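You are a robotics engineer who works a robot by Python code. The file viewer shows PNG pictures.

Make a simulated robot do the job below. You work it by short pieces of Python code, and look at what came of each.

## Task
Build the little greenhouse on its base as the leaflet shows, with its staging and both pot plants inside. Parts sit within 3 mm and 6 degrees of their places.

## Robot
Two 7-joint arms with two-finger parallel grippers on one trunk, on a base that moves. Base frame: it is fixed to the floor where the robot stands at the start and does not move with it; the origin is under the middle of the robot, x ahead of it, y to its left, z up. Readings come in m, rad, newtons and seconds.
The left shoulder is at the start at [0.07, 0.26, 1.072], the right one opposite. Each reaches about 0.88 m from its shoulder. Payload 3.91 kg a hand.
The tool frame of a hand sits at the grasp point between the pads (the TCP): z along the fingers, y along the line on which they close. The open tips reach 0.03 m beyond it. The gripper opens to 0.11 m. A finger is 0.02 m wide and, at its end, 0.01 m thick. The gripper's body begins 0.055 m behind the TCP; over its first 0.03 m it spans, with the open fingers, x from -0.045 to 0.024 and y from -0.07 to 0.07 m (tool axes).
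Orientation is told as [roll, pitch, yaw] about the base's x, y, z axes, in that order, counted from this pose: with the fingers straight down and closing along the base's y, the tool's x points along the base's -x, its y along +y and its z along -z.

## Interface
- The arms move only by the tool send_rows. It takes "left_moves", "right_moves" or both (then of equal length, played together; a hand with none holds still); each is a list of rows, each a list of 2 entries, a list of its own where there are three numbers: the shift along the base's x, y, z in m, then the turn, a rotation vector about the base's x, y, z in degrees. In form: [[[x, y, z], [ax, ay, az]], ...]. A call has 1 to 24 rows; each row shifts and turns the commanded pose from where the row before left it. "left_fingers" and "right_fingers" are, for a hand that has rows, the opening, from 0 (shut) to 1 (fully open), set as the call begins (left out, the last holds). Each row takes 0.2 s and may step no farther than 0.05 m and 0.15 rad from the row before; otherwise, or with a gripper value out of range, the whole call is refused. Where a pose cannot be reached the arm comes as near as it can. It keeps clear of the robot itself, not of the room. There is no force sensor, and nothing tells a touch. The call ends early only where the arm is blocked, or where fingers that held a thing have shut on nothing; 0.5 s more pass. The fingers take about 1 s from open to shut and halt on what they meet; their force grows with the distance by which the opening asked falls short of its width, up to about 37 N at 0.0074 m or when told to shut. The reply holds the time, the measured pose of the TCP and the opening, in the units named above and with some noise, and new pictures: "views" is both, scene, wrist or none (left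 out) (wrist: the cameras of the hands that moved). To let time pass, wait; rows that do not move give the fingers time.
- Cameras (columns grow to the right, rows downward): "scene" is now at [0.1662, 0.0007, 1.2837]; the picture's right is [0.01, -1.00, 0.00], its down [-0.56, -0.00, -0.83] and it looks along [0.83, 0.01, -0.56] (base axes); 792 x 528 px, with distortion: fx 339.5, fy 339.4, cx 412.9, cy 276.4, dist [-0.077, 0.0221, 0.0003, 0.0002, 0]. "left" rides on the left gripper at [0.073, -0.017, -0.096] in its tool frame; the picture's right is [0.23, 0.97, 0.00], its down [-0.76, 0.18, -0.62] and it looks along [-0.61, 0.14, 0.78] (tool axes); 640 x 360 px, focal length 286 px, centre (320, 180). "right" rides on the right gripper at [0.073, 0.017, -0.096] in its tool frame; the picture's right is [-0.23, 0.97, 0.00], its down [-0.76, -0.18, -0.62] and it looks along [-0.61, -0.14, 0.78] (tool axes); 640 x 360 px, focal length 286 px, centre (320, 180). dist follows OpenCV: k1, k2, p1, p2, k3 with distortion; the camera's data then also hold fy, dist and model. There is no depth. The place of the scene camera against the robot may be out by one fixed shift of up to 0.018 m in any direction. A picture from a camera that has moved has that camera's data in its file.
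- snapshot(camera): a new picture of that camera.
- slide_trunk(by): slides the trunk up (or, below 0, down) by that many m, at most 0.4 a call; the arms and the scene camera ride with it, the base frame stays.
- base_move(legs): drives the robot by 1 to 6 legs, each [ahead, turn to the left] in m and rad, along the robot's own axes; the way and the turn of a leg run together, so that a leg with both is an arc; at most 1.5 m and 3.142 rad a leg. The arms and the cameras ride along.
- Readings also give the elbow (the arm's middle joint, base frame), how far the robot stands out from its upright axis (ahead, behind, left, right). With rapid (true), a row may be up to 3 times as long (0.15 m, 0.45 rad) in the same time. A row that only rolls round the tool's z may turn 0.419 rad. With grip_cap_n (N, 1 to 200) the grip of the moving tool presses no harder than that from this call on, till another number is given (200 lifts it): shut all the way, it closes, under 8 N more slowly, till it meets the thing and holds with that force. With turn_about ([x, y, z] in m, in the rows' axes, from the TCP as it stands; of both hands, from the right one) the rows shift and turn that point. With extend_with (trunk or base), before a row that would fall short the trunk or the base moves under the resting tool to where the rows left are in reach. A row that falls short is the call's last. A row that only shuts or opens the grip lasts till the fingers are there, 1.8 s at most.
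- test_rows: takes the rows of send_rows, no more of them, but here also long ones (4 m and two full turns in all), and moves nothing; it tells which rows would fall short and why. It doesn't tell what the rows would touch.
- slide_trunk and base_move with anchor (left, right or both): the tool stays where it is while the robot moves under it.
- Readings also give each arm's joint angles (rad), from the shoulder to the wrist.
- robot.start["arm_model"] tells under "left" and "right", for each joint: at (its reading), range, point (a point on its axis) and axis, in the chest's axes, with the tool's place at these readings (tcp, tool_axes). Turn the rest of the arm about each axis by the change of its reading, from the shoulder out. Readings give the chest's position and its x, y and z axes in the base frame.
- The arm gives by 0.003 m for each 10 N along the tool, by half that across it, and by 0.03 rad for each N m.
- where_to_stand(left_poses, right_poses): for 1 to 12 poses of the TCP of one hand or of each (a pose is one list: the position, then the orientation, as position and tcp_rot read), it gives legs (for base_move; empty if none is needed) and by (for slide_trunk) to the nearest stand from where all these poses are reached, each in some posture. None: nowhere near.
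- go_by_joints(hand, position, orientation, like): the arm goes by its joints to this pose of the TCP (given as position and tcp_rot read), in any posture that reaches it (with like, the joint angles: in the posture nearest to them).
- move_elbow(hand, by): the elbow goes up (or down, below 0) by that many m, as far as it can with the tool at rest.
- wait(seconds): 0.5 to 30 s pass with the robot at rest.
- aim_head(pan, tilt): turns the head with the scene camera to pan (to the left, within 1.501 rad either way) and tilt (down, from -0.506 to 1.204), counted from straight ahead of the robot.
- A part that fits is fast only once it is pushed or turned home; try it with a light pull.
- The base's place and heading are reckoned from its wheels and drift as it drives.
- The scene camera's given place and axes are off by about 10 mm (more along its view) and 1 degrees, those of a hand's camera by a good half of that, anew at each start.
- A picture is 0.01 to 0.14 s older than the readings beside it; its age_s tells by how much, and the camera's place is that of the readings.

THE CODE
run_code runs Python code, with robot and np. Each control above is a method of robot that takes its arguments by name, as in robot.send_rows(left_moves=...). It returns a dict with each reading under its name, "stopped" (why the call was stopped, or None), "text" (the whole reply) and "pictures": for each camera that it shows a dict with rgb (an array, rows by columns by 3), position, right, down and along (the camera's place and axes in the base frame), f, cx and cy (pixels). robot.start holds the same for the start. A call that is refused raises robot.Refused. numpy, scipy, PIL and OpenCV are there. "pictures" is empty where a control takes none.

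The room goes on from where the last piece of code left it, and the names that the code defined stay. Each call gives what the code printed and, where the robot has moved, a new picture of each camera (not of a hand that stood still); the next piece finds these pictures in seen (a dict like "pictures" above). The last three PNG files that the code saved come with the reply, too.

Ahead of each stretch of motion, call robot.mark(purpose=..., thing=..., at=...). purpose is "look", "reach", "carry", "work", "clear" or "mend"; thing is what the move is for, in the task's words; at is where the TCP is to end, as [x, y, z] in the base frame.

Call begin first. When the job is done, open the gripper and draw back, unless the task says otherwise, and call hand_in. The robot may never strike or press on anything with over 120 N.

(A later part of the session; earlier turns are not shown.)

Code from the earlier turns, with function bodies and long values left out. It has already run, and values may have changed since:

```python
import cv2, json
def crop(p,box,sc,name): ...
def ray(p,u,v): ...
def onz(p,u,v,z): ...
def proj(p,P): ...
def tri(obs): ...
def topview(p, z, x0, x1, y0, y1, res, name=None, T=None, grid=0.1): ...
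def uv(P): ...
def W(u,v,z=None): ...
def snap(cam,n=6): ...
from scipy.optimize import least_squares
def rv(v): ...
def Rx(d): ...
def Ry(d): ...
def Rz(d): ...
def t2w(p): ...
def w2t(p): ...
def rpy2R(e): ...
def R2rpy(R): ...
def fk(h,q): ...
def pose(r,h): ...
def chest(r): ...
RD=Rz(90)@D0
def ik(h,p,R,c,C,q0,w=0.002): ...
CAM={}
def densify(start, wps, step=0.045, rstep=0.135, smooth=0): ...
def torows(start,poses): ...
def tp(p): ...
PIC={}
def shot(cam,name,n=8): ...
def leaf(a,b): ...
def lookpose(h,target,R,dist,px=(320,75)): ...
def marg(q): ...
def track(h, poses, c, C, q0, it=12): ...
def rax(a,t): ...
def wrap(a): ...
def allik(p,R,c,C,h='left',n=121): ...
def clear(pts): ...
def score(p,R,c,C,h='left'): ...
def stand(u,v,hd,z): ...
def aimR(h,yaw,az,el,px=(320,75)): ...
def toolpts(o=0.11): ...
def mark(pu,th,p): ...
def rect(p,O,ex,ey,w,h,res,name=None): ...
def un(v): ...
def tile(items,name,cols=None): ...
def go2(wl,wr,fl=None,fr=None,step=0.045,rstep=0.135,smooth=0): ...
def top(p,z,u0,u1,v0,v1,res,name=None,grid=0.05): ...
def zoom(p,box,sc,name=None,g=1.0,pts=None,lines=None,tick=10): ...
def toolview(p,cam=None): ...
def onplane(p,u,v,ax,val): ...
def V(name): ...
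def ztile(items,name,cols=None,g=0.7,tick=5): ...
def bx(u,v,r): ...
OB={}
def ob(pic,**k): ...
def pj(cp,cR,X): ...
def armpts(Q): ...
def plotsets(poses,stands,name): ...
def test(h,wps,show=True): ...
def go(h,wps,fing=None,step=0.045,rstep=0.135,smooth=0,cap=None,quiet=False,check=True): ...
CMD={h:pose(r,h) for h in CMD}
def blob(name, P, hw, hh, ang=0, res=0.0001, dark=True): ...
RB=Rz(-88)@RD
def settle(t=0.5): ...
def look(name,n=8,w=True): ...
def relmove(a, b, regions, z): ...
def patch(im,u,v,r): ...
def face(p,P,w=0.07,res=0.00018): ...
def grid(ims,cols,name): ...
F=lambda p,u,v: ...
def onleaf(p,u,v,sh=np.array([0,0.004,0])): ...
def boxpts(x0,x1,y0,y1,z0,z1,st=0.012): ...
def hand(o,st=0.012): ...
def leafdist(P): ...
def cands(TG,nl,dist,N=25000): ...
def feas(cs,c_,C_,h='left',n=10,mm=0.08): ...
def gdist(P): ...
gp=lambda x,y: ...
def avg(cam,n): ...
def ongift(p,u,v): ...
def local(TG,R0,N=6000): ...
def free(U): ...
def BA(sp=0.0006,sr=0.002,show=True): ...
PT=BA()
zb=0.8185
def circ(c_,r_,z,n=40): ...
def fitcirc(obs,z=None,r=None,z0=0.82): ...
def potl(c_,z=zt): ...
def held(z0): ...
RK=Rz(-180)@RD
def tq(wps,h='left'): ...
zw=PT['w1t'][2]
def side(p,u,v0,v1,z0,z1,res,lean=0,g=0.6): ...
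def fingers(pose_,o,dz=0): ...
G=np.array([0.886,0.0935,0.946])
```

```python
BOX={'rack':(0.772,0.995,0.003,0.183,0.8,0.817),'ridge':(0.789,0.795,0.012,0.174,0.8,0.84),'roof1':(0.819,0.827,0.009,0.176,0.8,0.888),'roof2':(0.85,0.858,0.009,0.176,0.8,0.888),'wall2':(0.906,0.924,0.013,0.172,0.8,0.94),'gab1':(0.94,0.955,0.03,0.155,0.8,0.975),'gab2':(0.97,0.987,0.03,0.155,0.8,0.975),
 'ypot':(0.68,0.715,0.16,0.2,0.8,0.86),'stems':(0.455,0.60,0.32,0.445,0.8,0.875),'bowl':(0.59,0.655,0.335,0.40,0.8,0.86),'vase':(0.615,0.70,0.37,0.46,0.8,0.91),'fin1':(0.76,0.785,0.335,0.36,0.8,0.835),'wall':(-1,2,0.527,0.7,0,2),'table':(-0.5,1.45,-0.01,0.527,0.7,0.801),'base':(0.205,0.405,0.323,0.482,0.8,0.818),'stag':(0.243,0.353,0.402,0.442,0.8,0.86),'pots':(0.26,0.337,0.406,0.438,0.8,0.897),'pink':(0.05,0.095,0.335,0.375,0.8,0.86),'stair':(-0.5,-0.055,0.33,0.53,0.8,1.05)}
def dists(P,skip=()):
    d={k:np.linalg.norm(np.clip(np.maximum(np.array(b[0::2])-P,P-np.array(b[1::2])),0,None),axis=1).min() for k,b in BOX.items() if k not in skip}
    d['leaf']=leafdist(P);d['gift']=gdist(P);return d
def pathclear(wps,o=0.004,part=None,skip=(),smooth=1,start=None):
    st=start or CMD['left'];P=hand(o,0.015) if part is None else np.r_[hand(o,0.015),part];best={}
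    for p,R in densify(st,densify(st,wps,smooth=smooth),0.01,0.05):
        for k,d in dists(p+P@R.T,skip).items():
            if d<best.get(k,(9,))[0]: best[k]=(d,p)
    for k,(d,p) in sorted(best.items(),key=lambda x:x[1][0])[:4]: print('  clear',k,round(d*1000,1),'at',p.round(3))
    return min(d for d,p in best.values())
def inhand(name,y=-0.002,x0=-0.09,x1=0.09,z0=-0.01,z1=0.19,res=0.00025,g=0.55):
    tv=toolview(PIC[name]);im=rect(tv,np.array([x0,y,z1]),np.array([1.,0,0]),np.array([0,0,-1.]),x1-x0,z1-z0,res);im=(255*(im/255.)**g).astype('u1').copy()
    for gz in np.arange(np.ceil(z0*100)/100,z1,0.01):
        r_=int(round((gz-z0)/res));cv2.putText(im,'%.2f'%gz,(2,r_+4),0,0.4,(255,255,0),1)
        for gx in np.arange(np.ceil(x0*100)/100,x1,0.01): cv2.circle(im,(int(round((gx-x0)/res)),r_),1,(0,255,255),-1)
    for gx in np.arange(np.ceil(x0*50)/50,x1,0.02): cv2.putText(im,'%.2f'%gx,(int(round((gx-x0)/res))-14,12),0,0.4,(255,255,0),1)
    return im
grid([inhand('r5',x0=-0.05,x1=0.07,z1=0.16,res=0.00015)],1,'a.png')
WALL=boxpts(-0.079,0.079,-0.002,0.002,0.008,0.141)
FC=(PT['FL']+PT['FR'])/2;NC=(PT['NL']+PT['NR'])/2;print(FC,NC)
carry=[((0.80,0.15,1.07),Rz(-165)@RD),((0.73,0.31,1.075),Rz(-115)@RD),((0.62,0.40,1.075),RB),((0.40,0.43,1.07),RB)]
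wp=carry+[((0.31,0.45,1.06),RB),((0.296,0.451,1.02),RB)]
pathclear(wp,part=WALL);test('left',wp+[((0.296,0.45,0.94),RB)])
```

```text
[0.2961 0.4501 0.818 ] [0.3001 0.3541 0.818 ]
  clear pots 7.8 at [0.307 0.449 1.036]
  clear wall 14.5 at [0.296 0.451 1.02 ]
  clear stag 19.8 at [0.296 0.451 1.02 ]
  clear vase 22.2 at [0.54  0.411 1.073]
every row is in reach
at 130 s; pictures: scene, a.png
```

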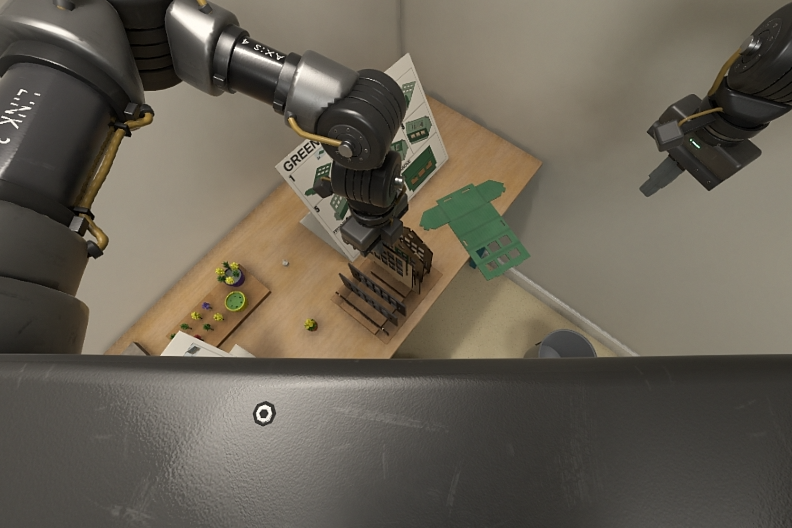

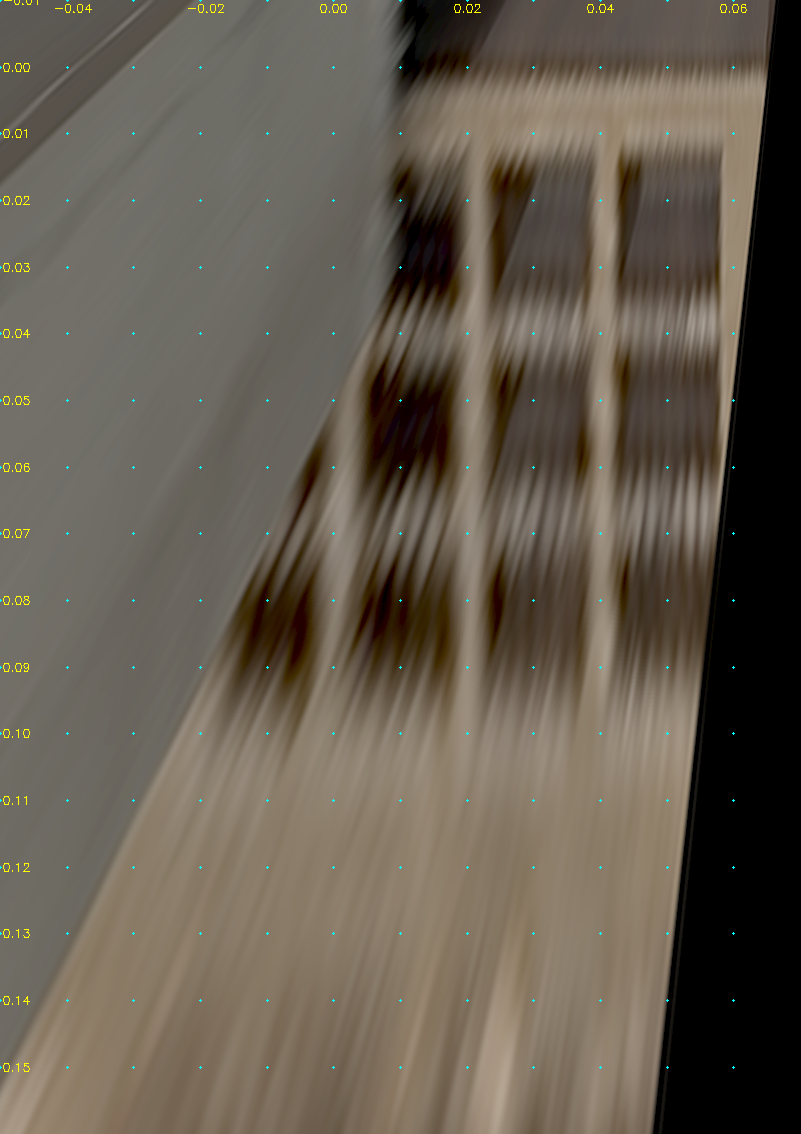

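```python
tv=toolview(PIC['r5'])
for u_,v_,z_,X in((349.7,17.5,0.018,0.0394),(338.7,62.5,0.018,0.0203),(326.7,112,0.018,0.0012),(327,30,0.136,0.0263)): P=onz(tv,u_,v_,z_);print(P,P[0]-X)
wp=carry+[((0.33,0.451,1.07),RB),((0.297,0.4515,1.04),RB),((0.297,0.4505,0.972),RB)]
pathclear(wp,part=WALL)
go('left',wp,smooth=1,step=0.04);look('w1',16)
def slotl(c_,L=0.021,Wd=0.0047,ang=2): return c_+np.array([[a*L/2,b*Wd/2,0] for a,b in((-1,-1),(1,-1),(1,1),(-1,1),(-1,-1))])@Rz(ang).T
zoom(V('w1'),(150,0,400,200),6,'a.png',g=0.55,lines=[[slotl(PT[k]) for k in('NL','NR','FL','FR')]]);
```

```text
[ 0.0575 -0.0016  0.018 ] 0.01813805817861324
[ 0.0414 -0.0015  0.018 ] 0.02109137945214732
[ 0.0197 -0.0013  0.018 ] 0.018518265197050812
[ 0.0303 -0.0026  0.136 ] 0.00401239805396934
  clear stag 4.8 at [0.299 0.451 0.992]
  clear pots 8.6 at [0.312 0.45  1.039]
  clear base 13.0 at [0.297 0.45  0.972]
  clear wall 14.5 at [0.3   0.451 1.012]
left cmd [0.297  0.4505 0.972 ] err mm [ 0.2  1.6 -1.1] deg [-0.01  0.17  0.08] open 0.0034 q [1.614, 1.833, -2.379, 1.548, -0.806, 0.002, 0.667] elb [0.23 0.3  1.4 ] chest z 1.4257
at 136 s; pictures: scene, left, a.png
```

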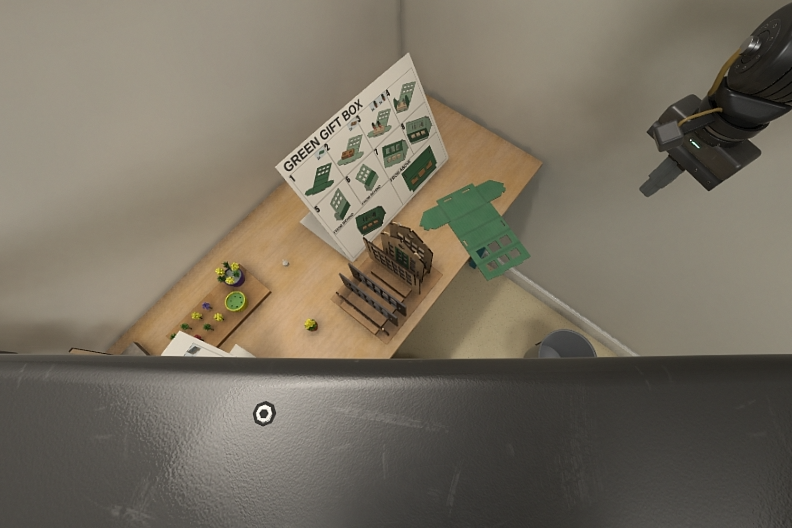

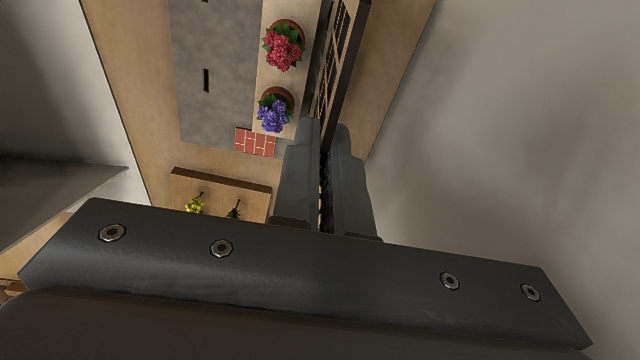

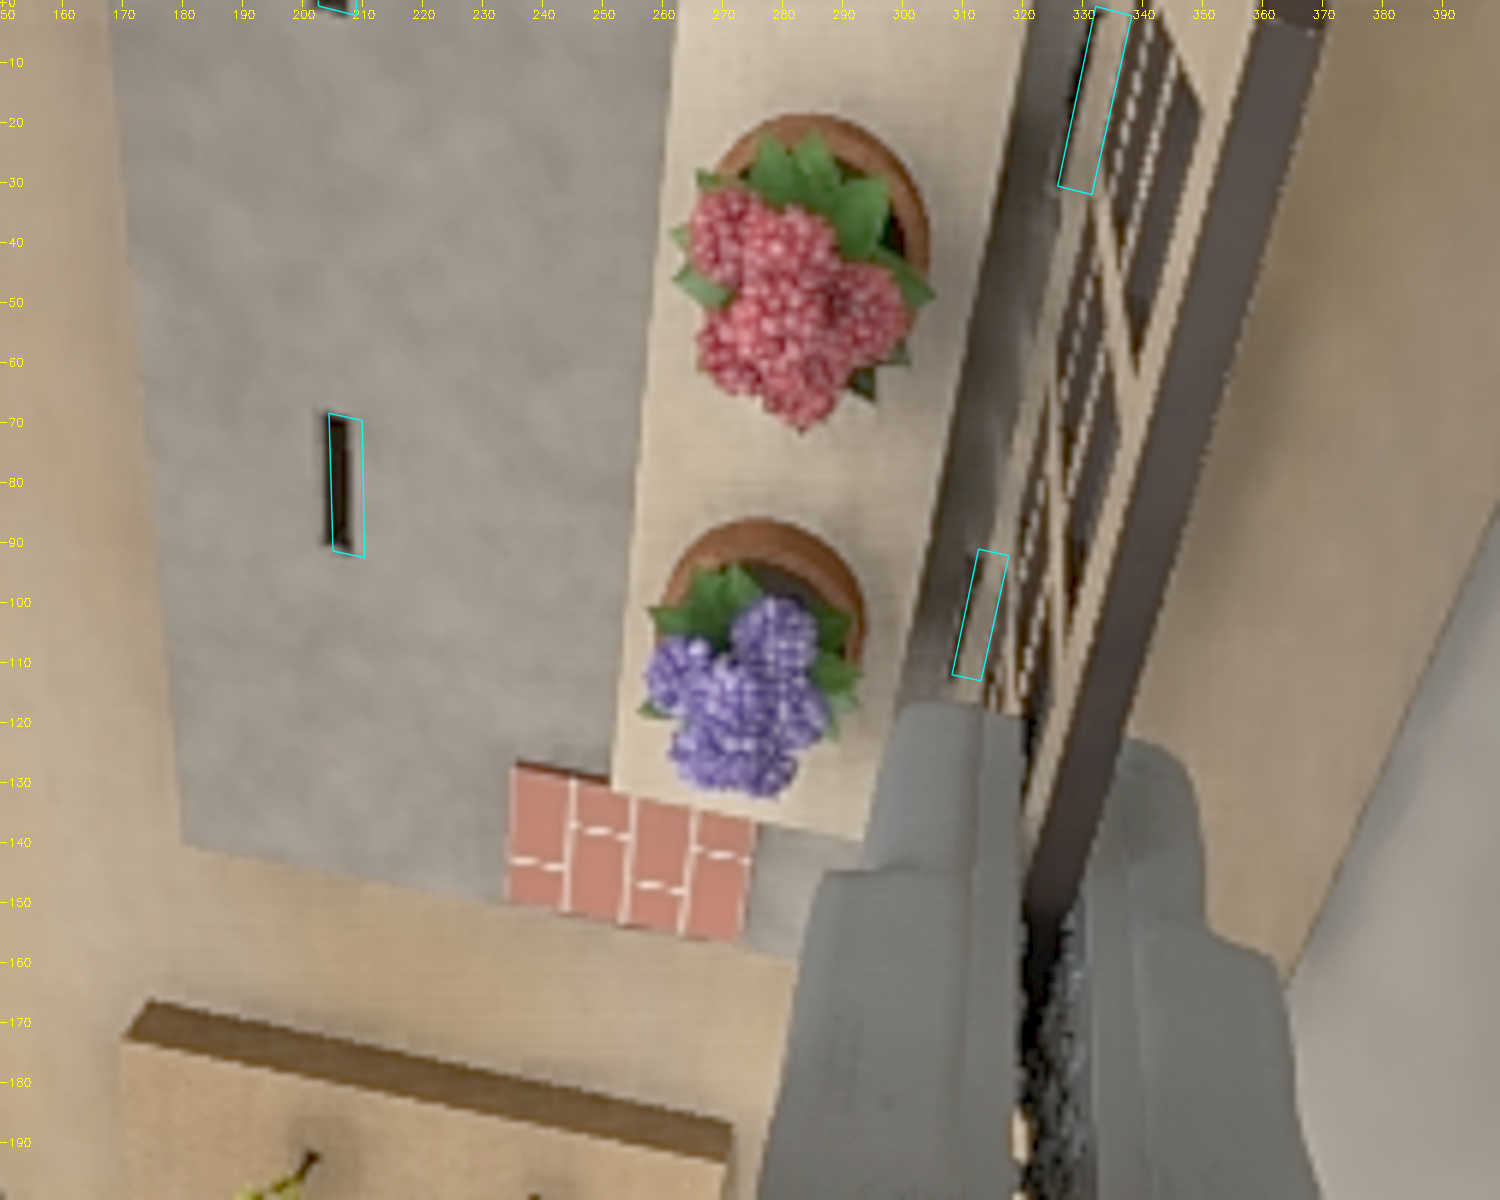

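```python
def loc(name,obs,sp=0.002,sr=0.002,pts=None):
    cp,cR=CAM['left'];t_,R_=PIC[name]['cmd'];X=np.array([(pts or PT)[k] for k in obs]);U=np.array([obs[k] for k in obs])
    def f(x): R2=rv(x[3:])@R_;return np.r_[(pj(t_+x[:3]+R2@cp,R2@cR,X)-U).ravel()/0.4,x[:3]/sp,x[3:]/sr]
    so=least_squares(f,np.zeros(6),x_scale=0.001);x=so.x;PIC[name]['fit']=(t_+x[:3],rv(x[3:])@R_);print(name,'off mm',(x[:3]*1000).round(2),'deg',np.degrees(x[3:]).round(2),'res',(so.fun[:-6]*0.4).round(1))
o=dict(NR=blob('w1',PT['NR'],0.016,0.007)[0],Bpm=(180,140),K1=(233.8,149.8),K2=(235,127.5),Spm=(251.3,131.2),Spp=(293.7,139.6));ob('w1',**o);loc('w1',o)
def strip(name,v0,z,u0=0.24,u1=0.36,hv=0.008,res=0.00008,g=0.55,ang=2):
    e1=Rz(ang)@[1,0,0];e2=Rz(ang)@[0,1,0];O=np.array([0.298,v0,z])+(u0-0.298)*e1-hv*e2
    im=rect(V(name),O,e1,e2*0.5,u1-u0,4*hv,res);im=(255*(im/255.)**g).astype('u1').copy()
    for k in np.arange(-0.05,0.061,0.005):
        x=int((k+0.298-u0)/res);cv2.line(im,(x,0),(x,8),(255,255,0));cv2.putText(im,'%d'%round(k*1000),(x-8,20),0,0.4,(255,255,0))
    for k in np.arange(-0.006,0.0061,0.002): y=int((2*hv-2*k)/res);cv2.line(im,(0,y),(12,y),(255,255,0));cv2.line(im,(im.shape[1]-12,y),(im.shape[1],y),(255,255,0));cv2.putText(im,'%d'%round(k*1000),(14,y+4),0,0.4,(255,255,0))
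    return im
grid([strip('w1',FC[1],zb),strip('w1',FC[1],0.8315),strip('p7',FC[1],zb)],1,'a.png')
```

```text
w1 off mm [ 0.05  1.55 -0.78] deg [-0.01  0.06  0.05] res [-0.4  0.3  0.3  0.4  0.3 -0.7 -0.4 -0.7  0.1  0.3  0.2  0.3]
at 136 s; pictures: a.png
```

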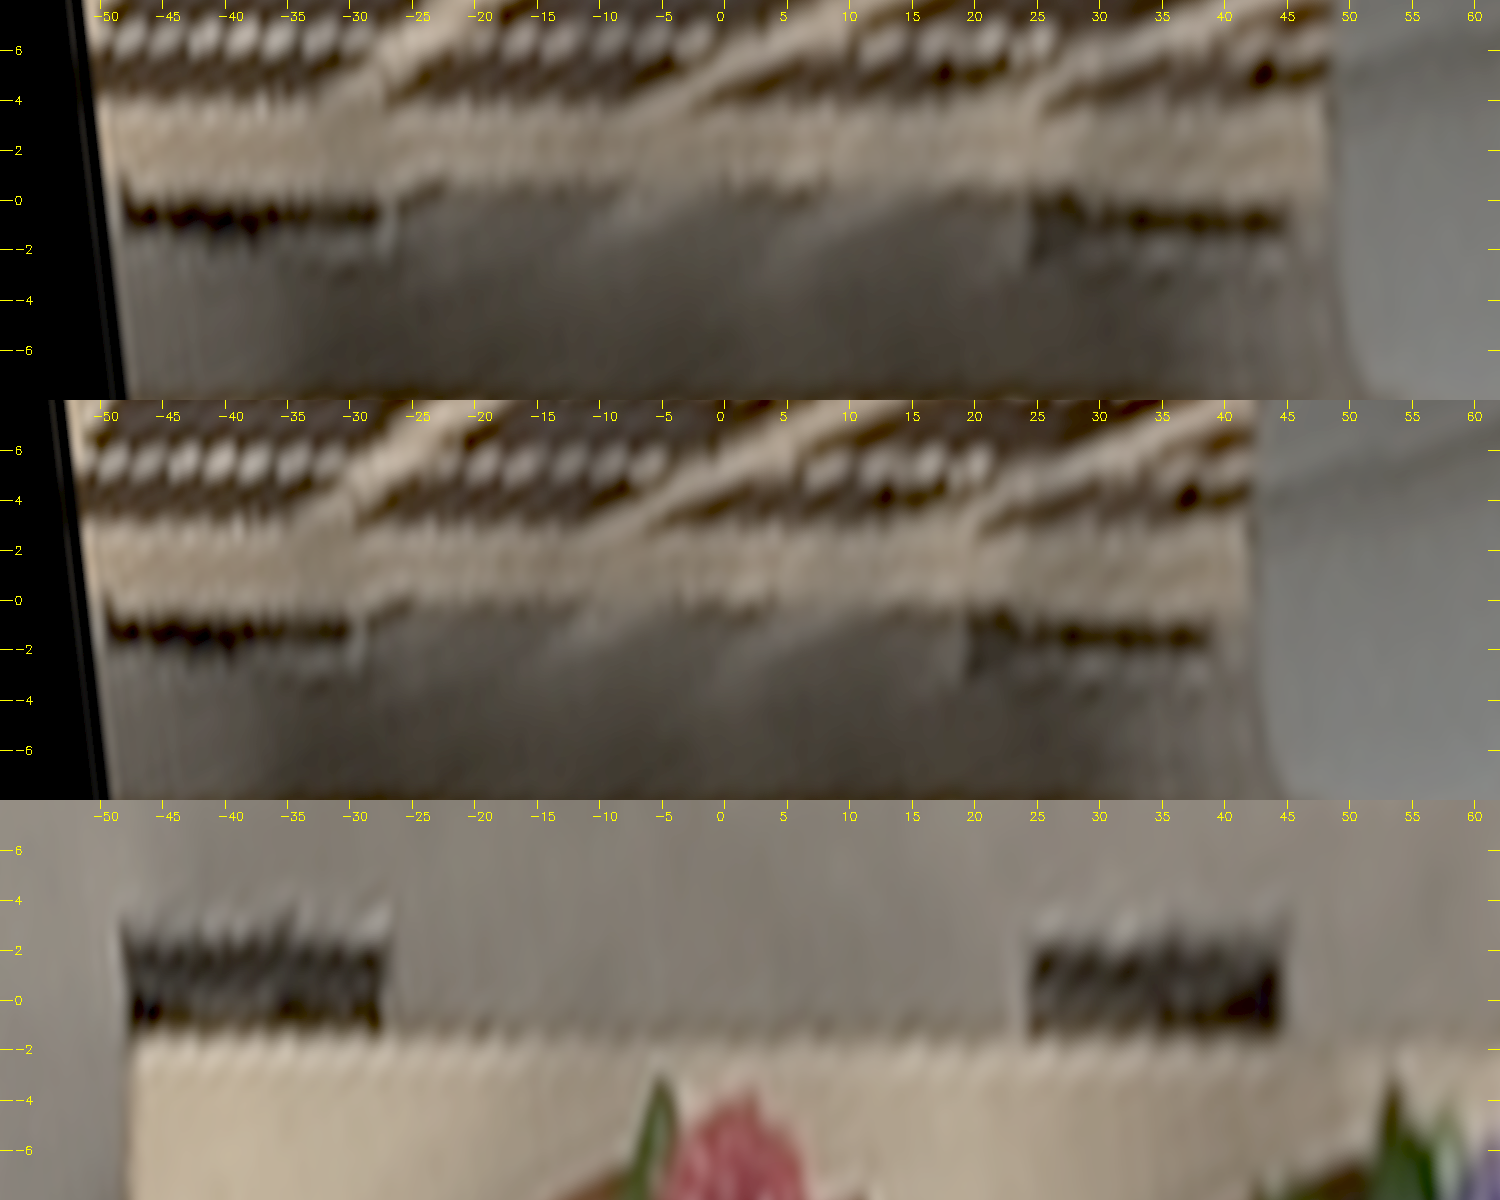

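```python
T_=np.array([0.2974,0.4493])
go('left',[((*T_,0.965),RB),((*T_,0.955),RB)],step=0.004);look('w2',12)
def autoloc(name,ref,keys,hw=0.006,show=True,**k):
    o={}
    for n in keys:
        res=0.0002;E=(np.array([1.,0,0]),np.array([0,1.,0]));P=PT[n];m=0.005
        U=proj(V(name),P)[0]
        if not(8<U[0]<632 and 8<U[1]<352): continue
        a=rect(V(ref),P-[hw,hw,0],*E,2*hw,2*hw,res);b=rect(V(name),P-[hw+m,hw+m,0],*E,2*(hw+m),2*(hw+m),res)
        s_=cv2.matchTemplate(b,a,cv2.TM_CCOEFF_NORMED);_,mx,_,(x,y)=cv2.minMaxLoc(s_)
        if mx>0.8: o[n]=tuple(proj(V(name),P+[x*res-m,m-y*res,0])[0])
        elif show: print('no match',n,round(mx,2))
    loc(name,o,**k);return o
autoloc('w2','w1',['NR','Bpm','K1','K2','Spm'],hw=0.012)
grid([strip('w2',FC[1],zb),strip('w1',FC[1],zb)],1,'a.png')
def inhandshift(a,b,box):
    A=PIC[a]['rgb'][box[1]:box[3],box[0]:box[2]];B=PIC[b]['rgb'][max(0,box[1]-8):box[3]+8,box[0]-8:box[2]+8]
    A=cv2.resize(A,None,fx=6,fy=6,interpolation=cv2.INTER_CUBIC);B=cv2.resize(B,None,fx=6,fy=6,interpolation=cv2.INTER_CUBIC)
    _,mx,_,(x,y)=cv2.minMaxLoc(cv2.matchTemplate(B,A,cv2.TM_CCOEFF_NORMED));print('in hand px',round(x/6-8,2),round(y/6-min(8,box[1]),2),round(mx,2))
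inhandshift('w1','w2',(333,10,353,50))
```

```text
left cmd [0.2974 0.4493 0.955 ] err mm [-2.3 -2.2  5. ] deg [0.34 0.24 0.13] open 0.0037 q [1.436, 1.763, -2.372, 1.55, -0.641, 0.037, 0.742] elb [0.24 0.32 1.41] chest z 1.427
w2 off mm [ 0.51 -0.45  3.23] deg [ 0.    0.05 -0.05] res [-0.1 -0.5  0.  -0.2  0.2 -0.2 -0.1 -0.1  0.   0.9]
in hand px 0.17 1.17 0.92
at 138 s; pictures: scene, left, a.png
```

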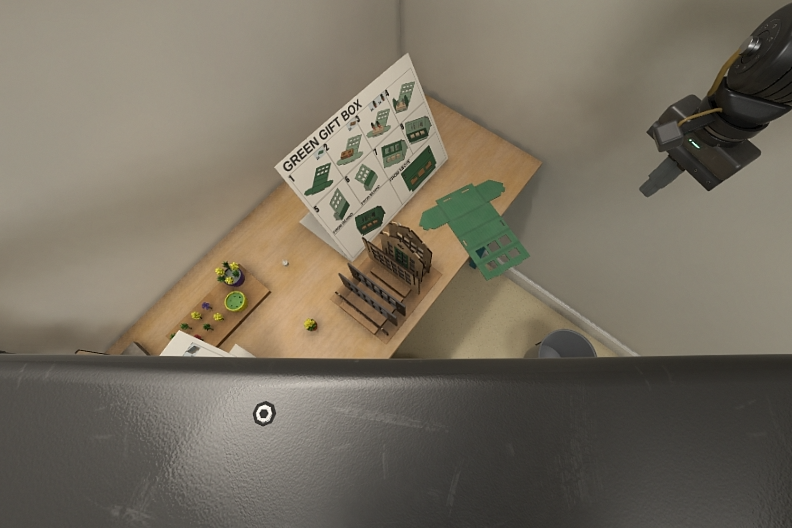

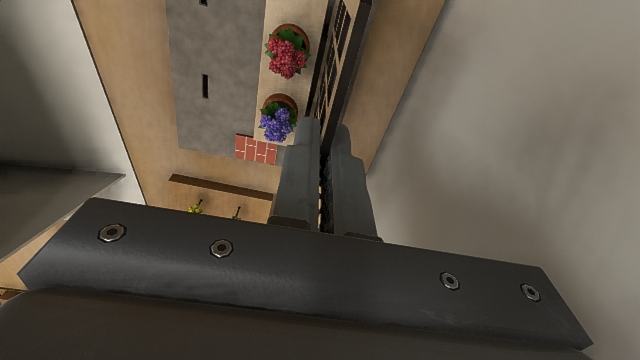

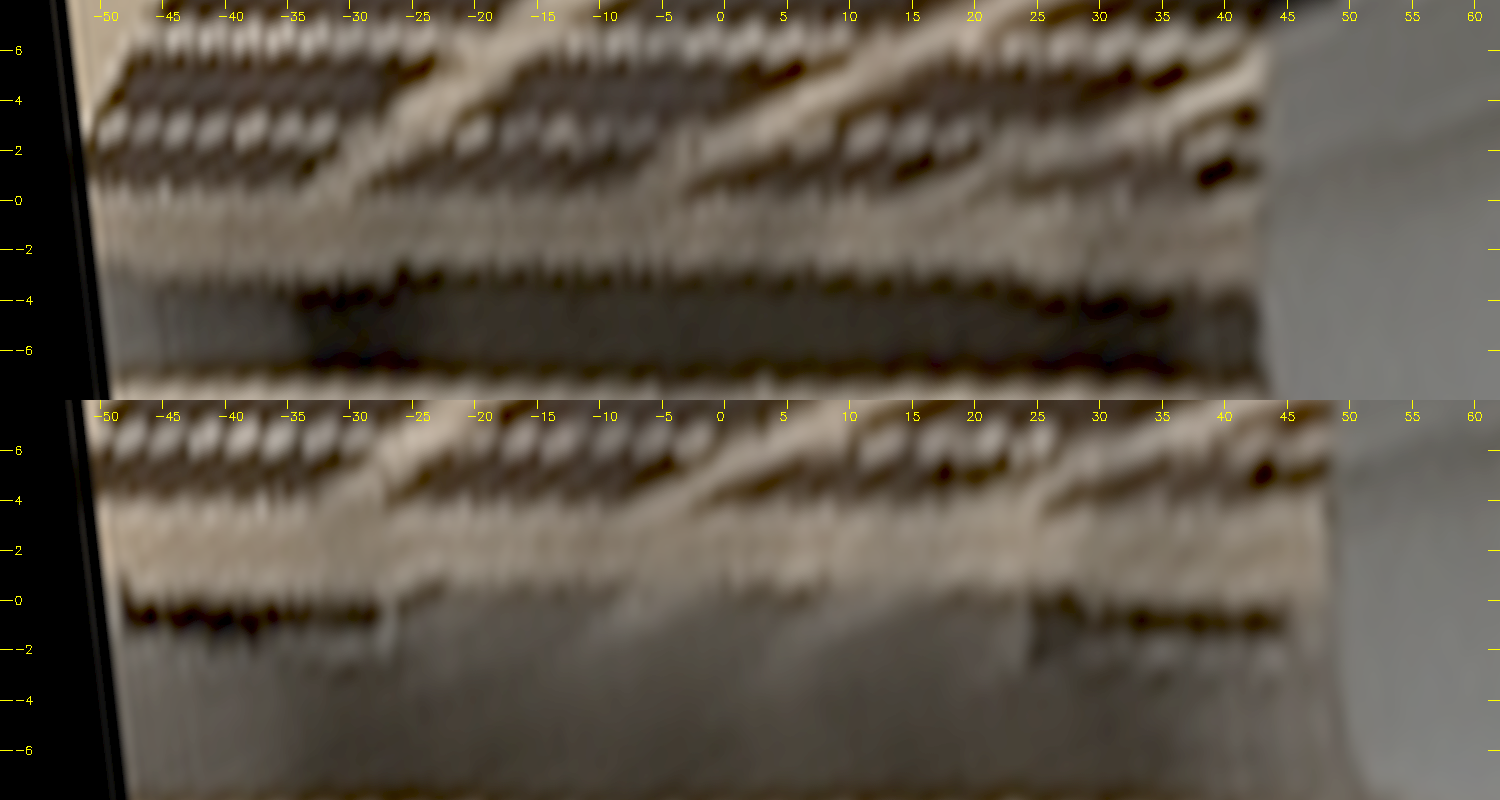

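```python
T0_=T_.copy();T_=T_+[-0.0008,0.0013]
go('left',[((*T0_,0.958),RB),((*T_,0.958),RB),((*T_,0.955),RB)],step=0.0016);look('w3',12)
autoloc('w3','w1',['NR','Bpm','K1','K2','Spm'],hw=0.012);inhandshift('w1','w3',(333,10,353,50))
grid([strip('w3',FC[1],zb),strip('w2',FC[1],zb)],1,'a.png')
```

```text
left cmd [0.2966 0.4506 0.955 ] err mm [-1.3 -2.1  4.7] deg [0.11 0.23 0.13] open 0.0032 q [1.309, 1.733, -2.304, 1.539, -0.583, 0.066, 0.771] elb [0.25 0.32 1.41] chest z 1.4266
w3 off mm [ 0.91 -0.91  3.9 ] deg [-0.02  0.04 -0.03] res [-0.2 -0.5  0.   0.1 -0.  -0.4  0.2  0.  -0.   0.8]
in hand px 0.0 0.33 0.95
at 140 s; pictures: scene, a.png
```

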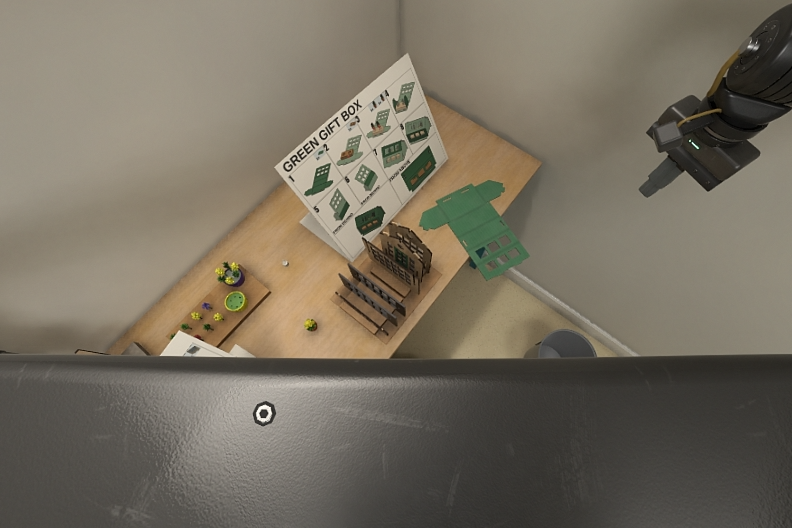

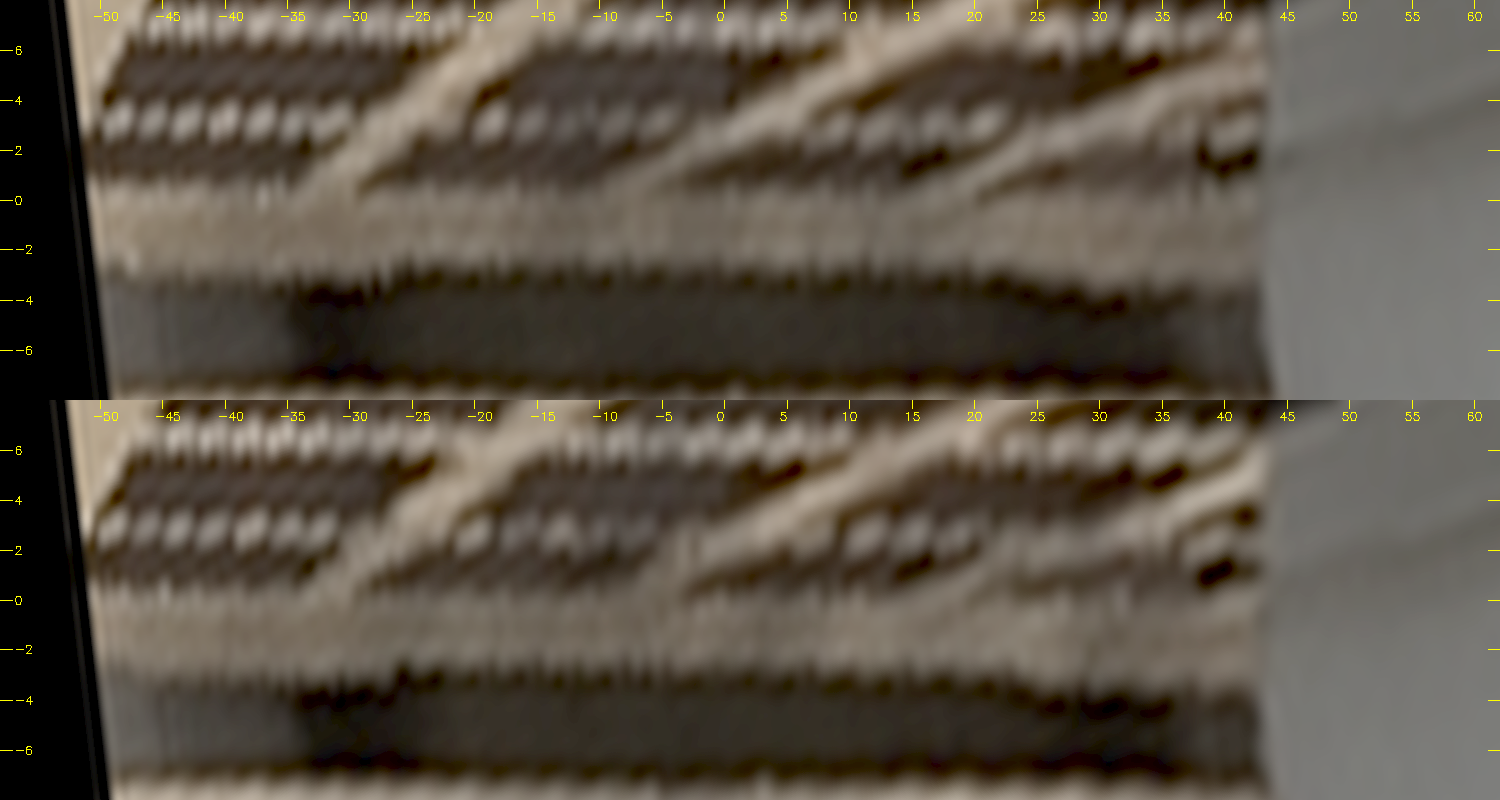

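```python
go('left',[((*T_,0.961),RB)],step=0.003);look('w4',12)
autoloc('w4','w1',['NR','Bpm','K1','K2','Spm'],hw=0.012);inhandshift('w1','w4',(333,10,353,50))
grid([strip('w4',FC[1],zb),strip('w1',FC[1],zb)],1,'a.png')
```

```text
left cmd [0.2966 0.4506 0.961 ] err mm [-1.3 -1.8 -2.1] deg [-0.01  0.29 -0.1 ] open 0.0032 q [1.182, 1.723, -2.208, 1.553, -0.552, 0.07, 0.794] elb [0.25 0.32 1.42] chest z 1.4265
w4 off mm [ 0.25 -0.6  -0.94] deg [ 0.01  0.06 -0.01] res [-0.2 -0.1  0.4 -0.  -0.2 -0.3 -0.  -0.2  0.   0.5]
in hand px 0.17 0.67 0.96
at 141 s; pictures: scene, a.png
```

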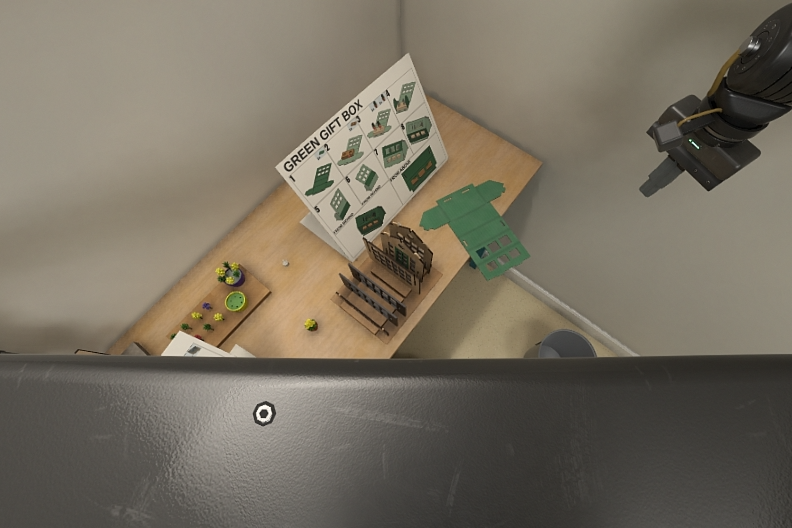

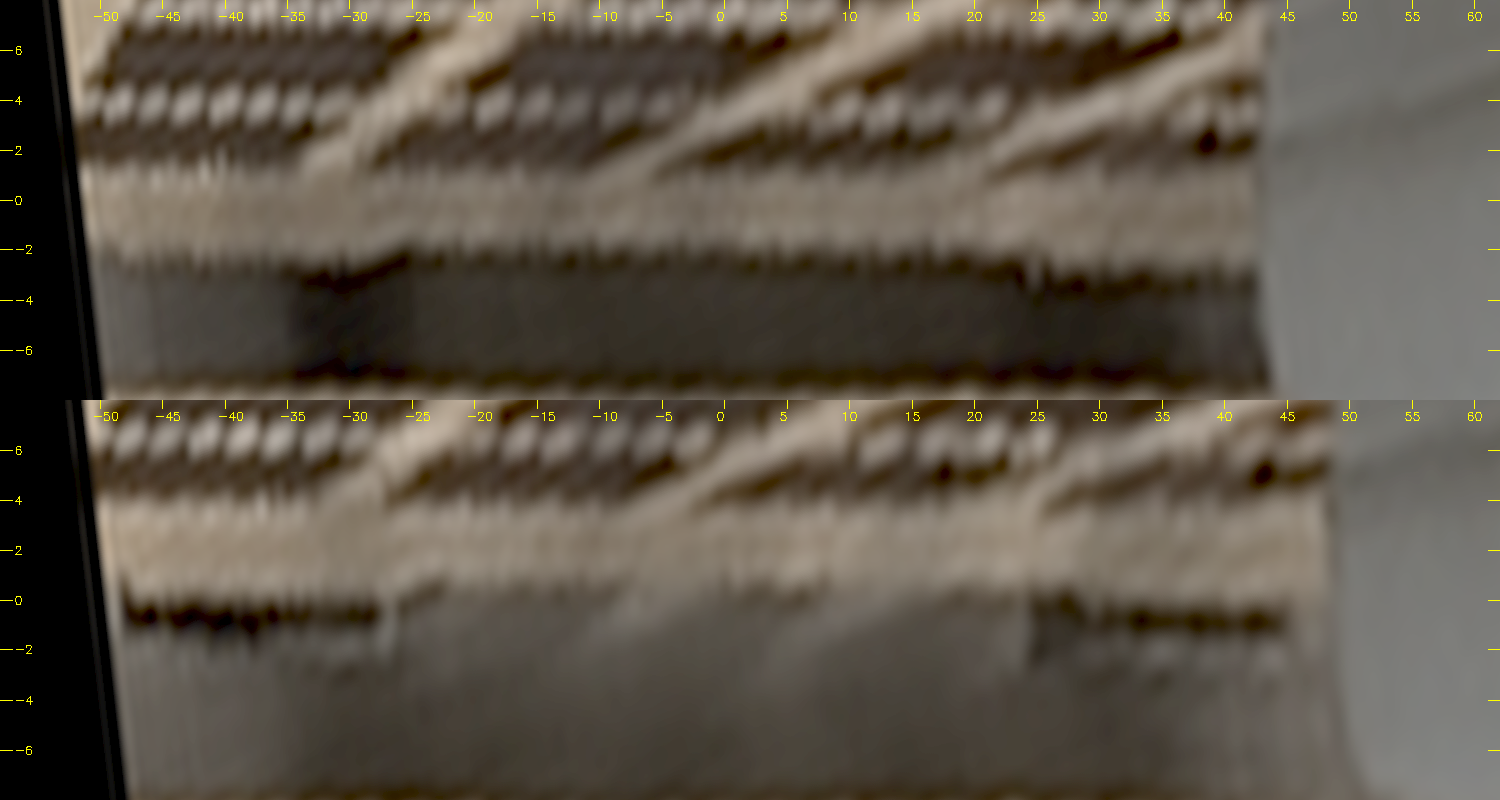

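```python
T_=T_+[0,0.0009]
go('left',[((*T_,0.9605),RB),((*T_,0.955),RB)],step=0.0015);look('w5',12)
autoloc('w5','w1',['NR','Bpm','K1','K2','Spm'],hw=0.012);inhandshift('w1','w5',(333,10,353,50))
grid([strip('w5',FC[1],zb),strip('w4',FC[1],zb)],1,'a.png')
```

```text
left cmd [0.2966 0.4515 0.955 ] err mm [ 1.  -0.9 -0.9] deg [-0.01  0.29 -0.1 ] open 0.0032 q [1.133, 1.696, -2.204, 1.534, -0.506, 0.084, 0.813] elb [0.26 0.33 1.42] chest z 1.4283
no match Spm 0.76
w5 off mm [ 0.73 -0.07 -0.04] deg [-0.    0.    0.03] res [-0.2 -0.   0.2  0.1  0.  -0.1  0.   0.1]
in hand px 0.0 0.67 0.96
at 143 s; pictures: scene, left, a.png
```

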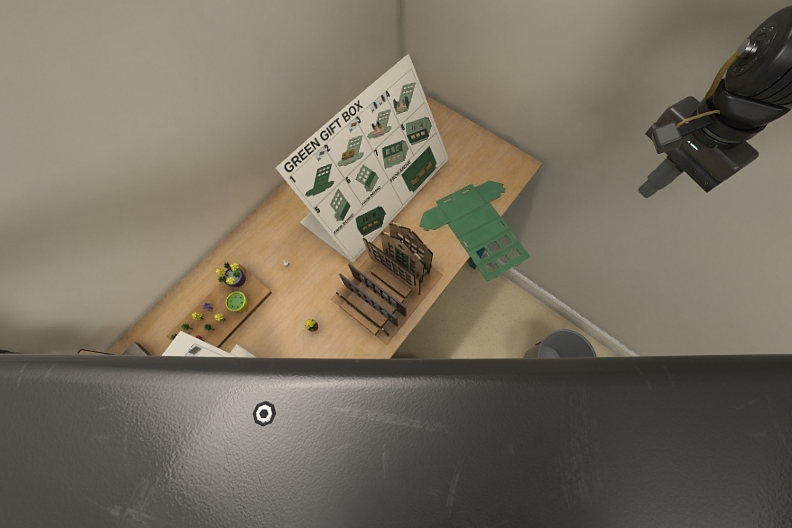

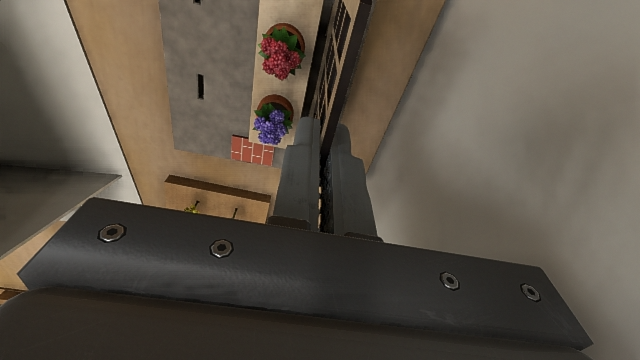

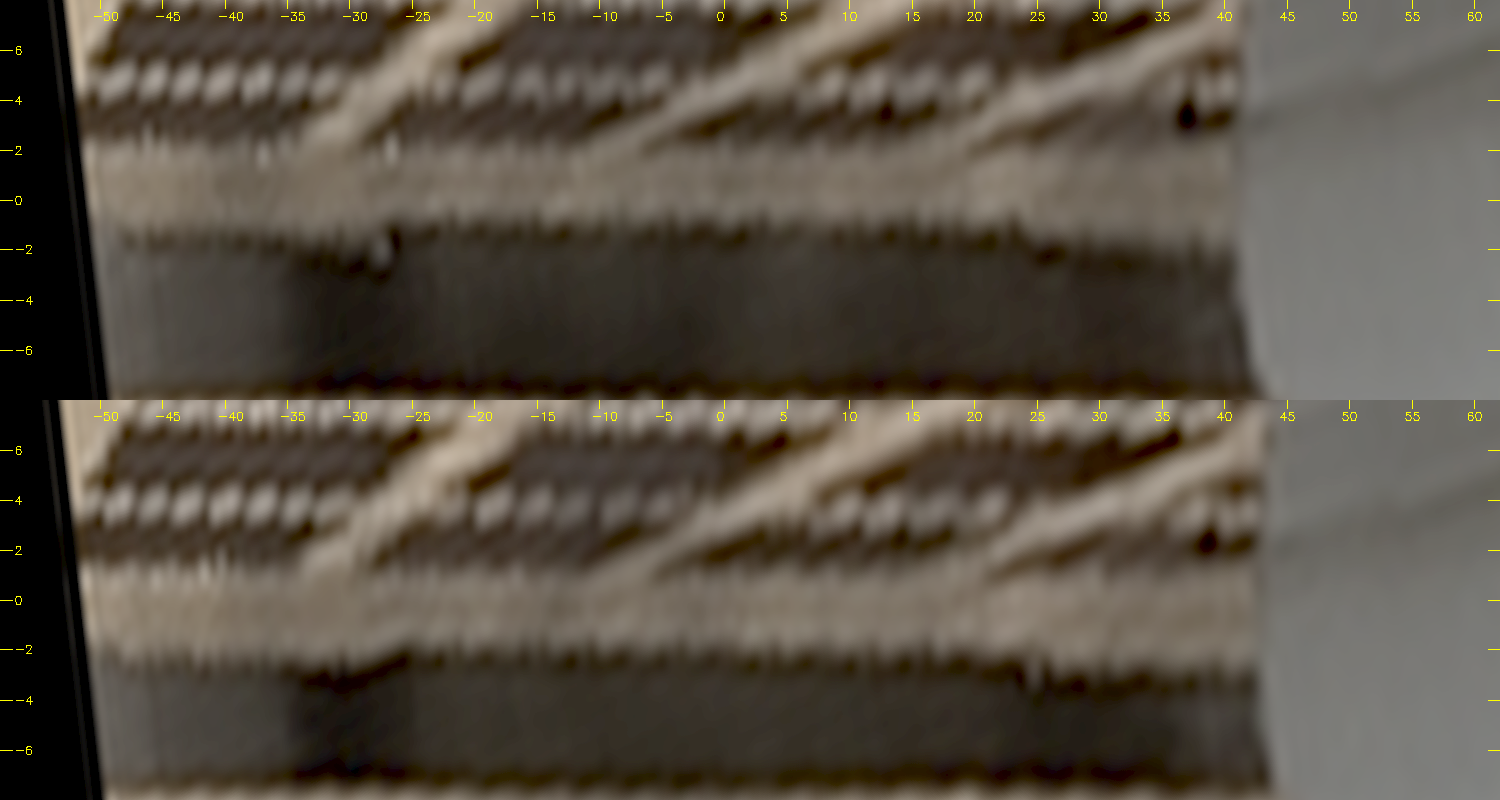

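```python
mark('work','side wall',(*T_,0.944))
go('left',[((*T_,0.944),RB)],step=0.003,cap=37);look('w6')
autoloc('w6','w1',['NR','Bpm','K1','K2'],hw=0.012);inhandshift('w1','w6',(333,10,353,50))
go('left',[((*T_,0.9535),RB)],step=0.0035);look('w7')
autoloc('w7','w1',['NR','Bpm','K1','K2'],hw=0.012);inhandshift('w1','w7',(333,10,353,50))
for k in('w6','w7'): print(PIC[k]['fit'][0])
```

```text
left cmd [0.2966 0.4515 0.944 ] err mm [ 0.8 -1.9  3.2] deg [-0.01  0.17  0.13] open 0.0031 q [1.117, 1.669, -2.236, 1.511, -0.457, 0.096, 0.831] elb [0.26 0.34 1.42] chest z 1.4286
w6 off mm [1.37 0.07 2.87] deg [-0.02 -0.03  0.02] res [-0.  -0.1 -0.1  0.1  0.2  0.1 -0.   0. ]
in hand px 0.17 0.67 0.95
left cmd [0.2966 0.4515 0.9535] err mm [-0.  -2.  -1.7] deg [ 0.01 -0.17 -0.1 ] open 0.0031 q [1.121, 1.689, -2.211, 1.527, -0.482, 0.093, 0.817] elb [0.26 0.33 1.42] chest z 1.4277
w7 off mm [ 0.73 -0.36 -0.8 ] deg [-0.   -0.   -0.01] res [ 0.1  0.1  0.   0.1 -0.2 -0.2 -0.  -0. ]
in hand px 0.17 0.67 0.96
[0.298  0.4516 0.9469]
[0.2973 0.4511 0.9527]
at 146 s; pictures: scene
```

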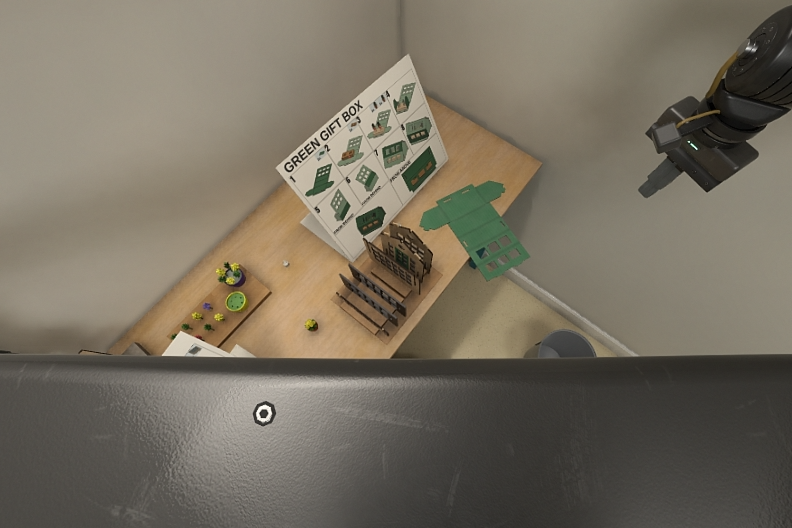

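```python
go('left',[((*T_,0.939),RB)],step=0.003);look('w8')
autoloc('w8','w1',['NR','Bpm','K1','K2'],hw=0.012);inhandshift('w1','w8',(333,10,353,50))
go('left',[((*T_,0.949),RB)],step=0.0035);look('w9')
autoloc('w9','w1',['NR','Bpm','K1','K2'],hw=0.012);inhandshift('w1','w9',(333,10,353,50))
for k in('w8','w9'): print(PIC[k]['fit'][0])
```

```text
left cmd [0.2966 0.4515 0.939 ] err mm [ 0.6 -0.4  8.1] deg [0.28 0.18 0.08] open 0.0031 q [1.107, 1.665, -2.234, 1.506, -0.447, 0.099, 0.834] elb [0.26 0.34 1.42] chest z 1.428
no match K1 0.55
no match K2 0.59
w8 off mm [ 3.86 -2.34  1.76] deg [-0.03 -0.03 -0.06] res [ 0.3  0.4 -0.5 -0.4]
in hand px 0.17 0.67 0.95
left cmd [0.2966 0.4515 0.949 ] err mm [ 0.3 -0.7 -0.7] deg [-0.28 -0.07  0.13] open 0.0031 q [1.108, 1.677, -2.215, 1.518, -0.471, 0.096, 0.827] elb [0.26 0.34 1.42] chest z 1.4285
w9 off mm [ 1.08 -0.2  -0.2 ] deg [-0.01 -0.01 -0.01] res [ 0.2  0.  -0.   0.2 -0.2 -0.2 -0.   0. ]
in hand px 0.0 0.5 0.95
[0.3005 0.4492 0.9408]
[0.2977 0.4513 0.9488]
at 149 s; pictures: scene, left
```

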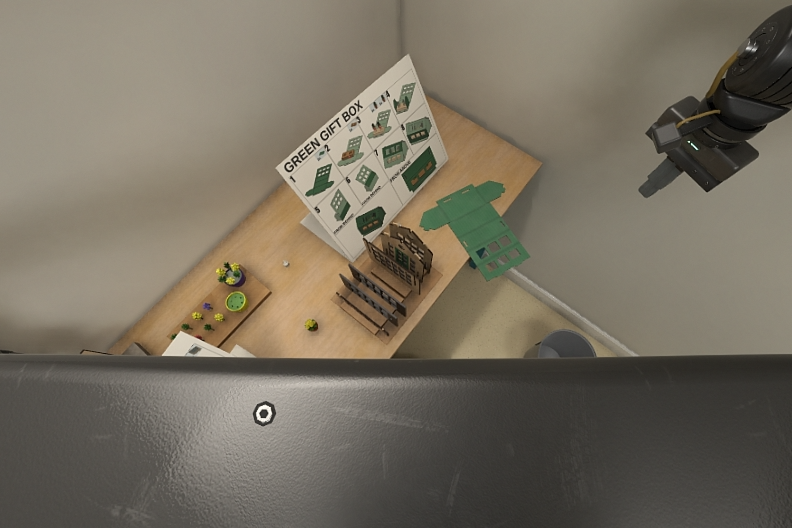

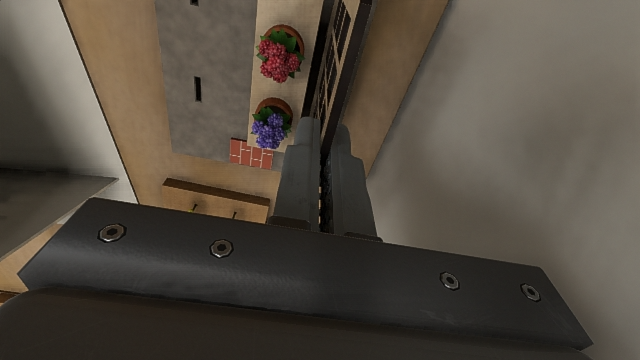

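```python
T_=T_+[0,-0.0004]
mark('carry','side wall',(*T_,0.946))
go('left',[((*T_,0.946),RB)],step=0.003)
mark('clear','side wall',(0.28,0.43,1.03))
go('left',[((*T_,0.9465),RB)],fing=0.03)
go('left',[((*T_,0.99),RB),((0.285,0.425,1.03),RB)],step=0.025);look('w10',12)
zoom(V('w10'),(200,0,440,200),6,'a.png',g=0.6);
RK=Rz(-180)@RD
mark('reach','second side wall',(0.9165,0.093,0.946))
back=[((0.45,0.41,1.06),RB),((0.64,0.38,1.07),RB),((0.75,0.28,1.07),Rz(-125)@RD),((0.86,0.14,1.05),RK)]
wp=back+[((0.9165,0.10,1.02),RK),((0.9165,0.0935,0.977),RK)]
pathclear(wp,o=0.022)
```

```text
left cmd [0.2966 0.4511 0.946 ] err mm [-0.7 -1.4  0.2] deg [-0.    0.11  0.08] open 0.0031 q [1.105, 1.67, -2.222, 1.515, -0.459, 0.096, 0.831] elb [0.26 0.34 1.42] chest z 1.4288
left cmd [0.2966 0.4511 0.9465] err mm [-1.7 -0.4 -2.1] deg [-0.    0.11  0.08] open 0.0298 q [1.101, 1.667, -2.229, 1.511, -0.449, 0.096, 0.834] elb [0.27 0.34 1.42] chest z 1.4291
left cmd [0.285 0.425 1.03 ] err mm [-1.2 -3.8  0.6] deg [-0.    0.11  0.08] open 0.0298 q [1.107, 1.95, -1.915, 1.763, -0.778, 0.03, 0.74] elb [0.21 0.27 1.46] chest z 1.421
  clear gab1 2.0 at [0.916 0.094 0.977]
  clear wall2 7.0 at [0.916 0.094 0.977]
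  clear gab2 27.1 at [0.916 0.094 0.977]
  clear wall 41.3 at [0.295 0.424 1.032]
at 153 s; pictures: scene, left, a.png
```

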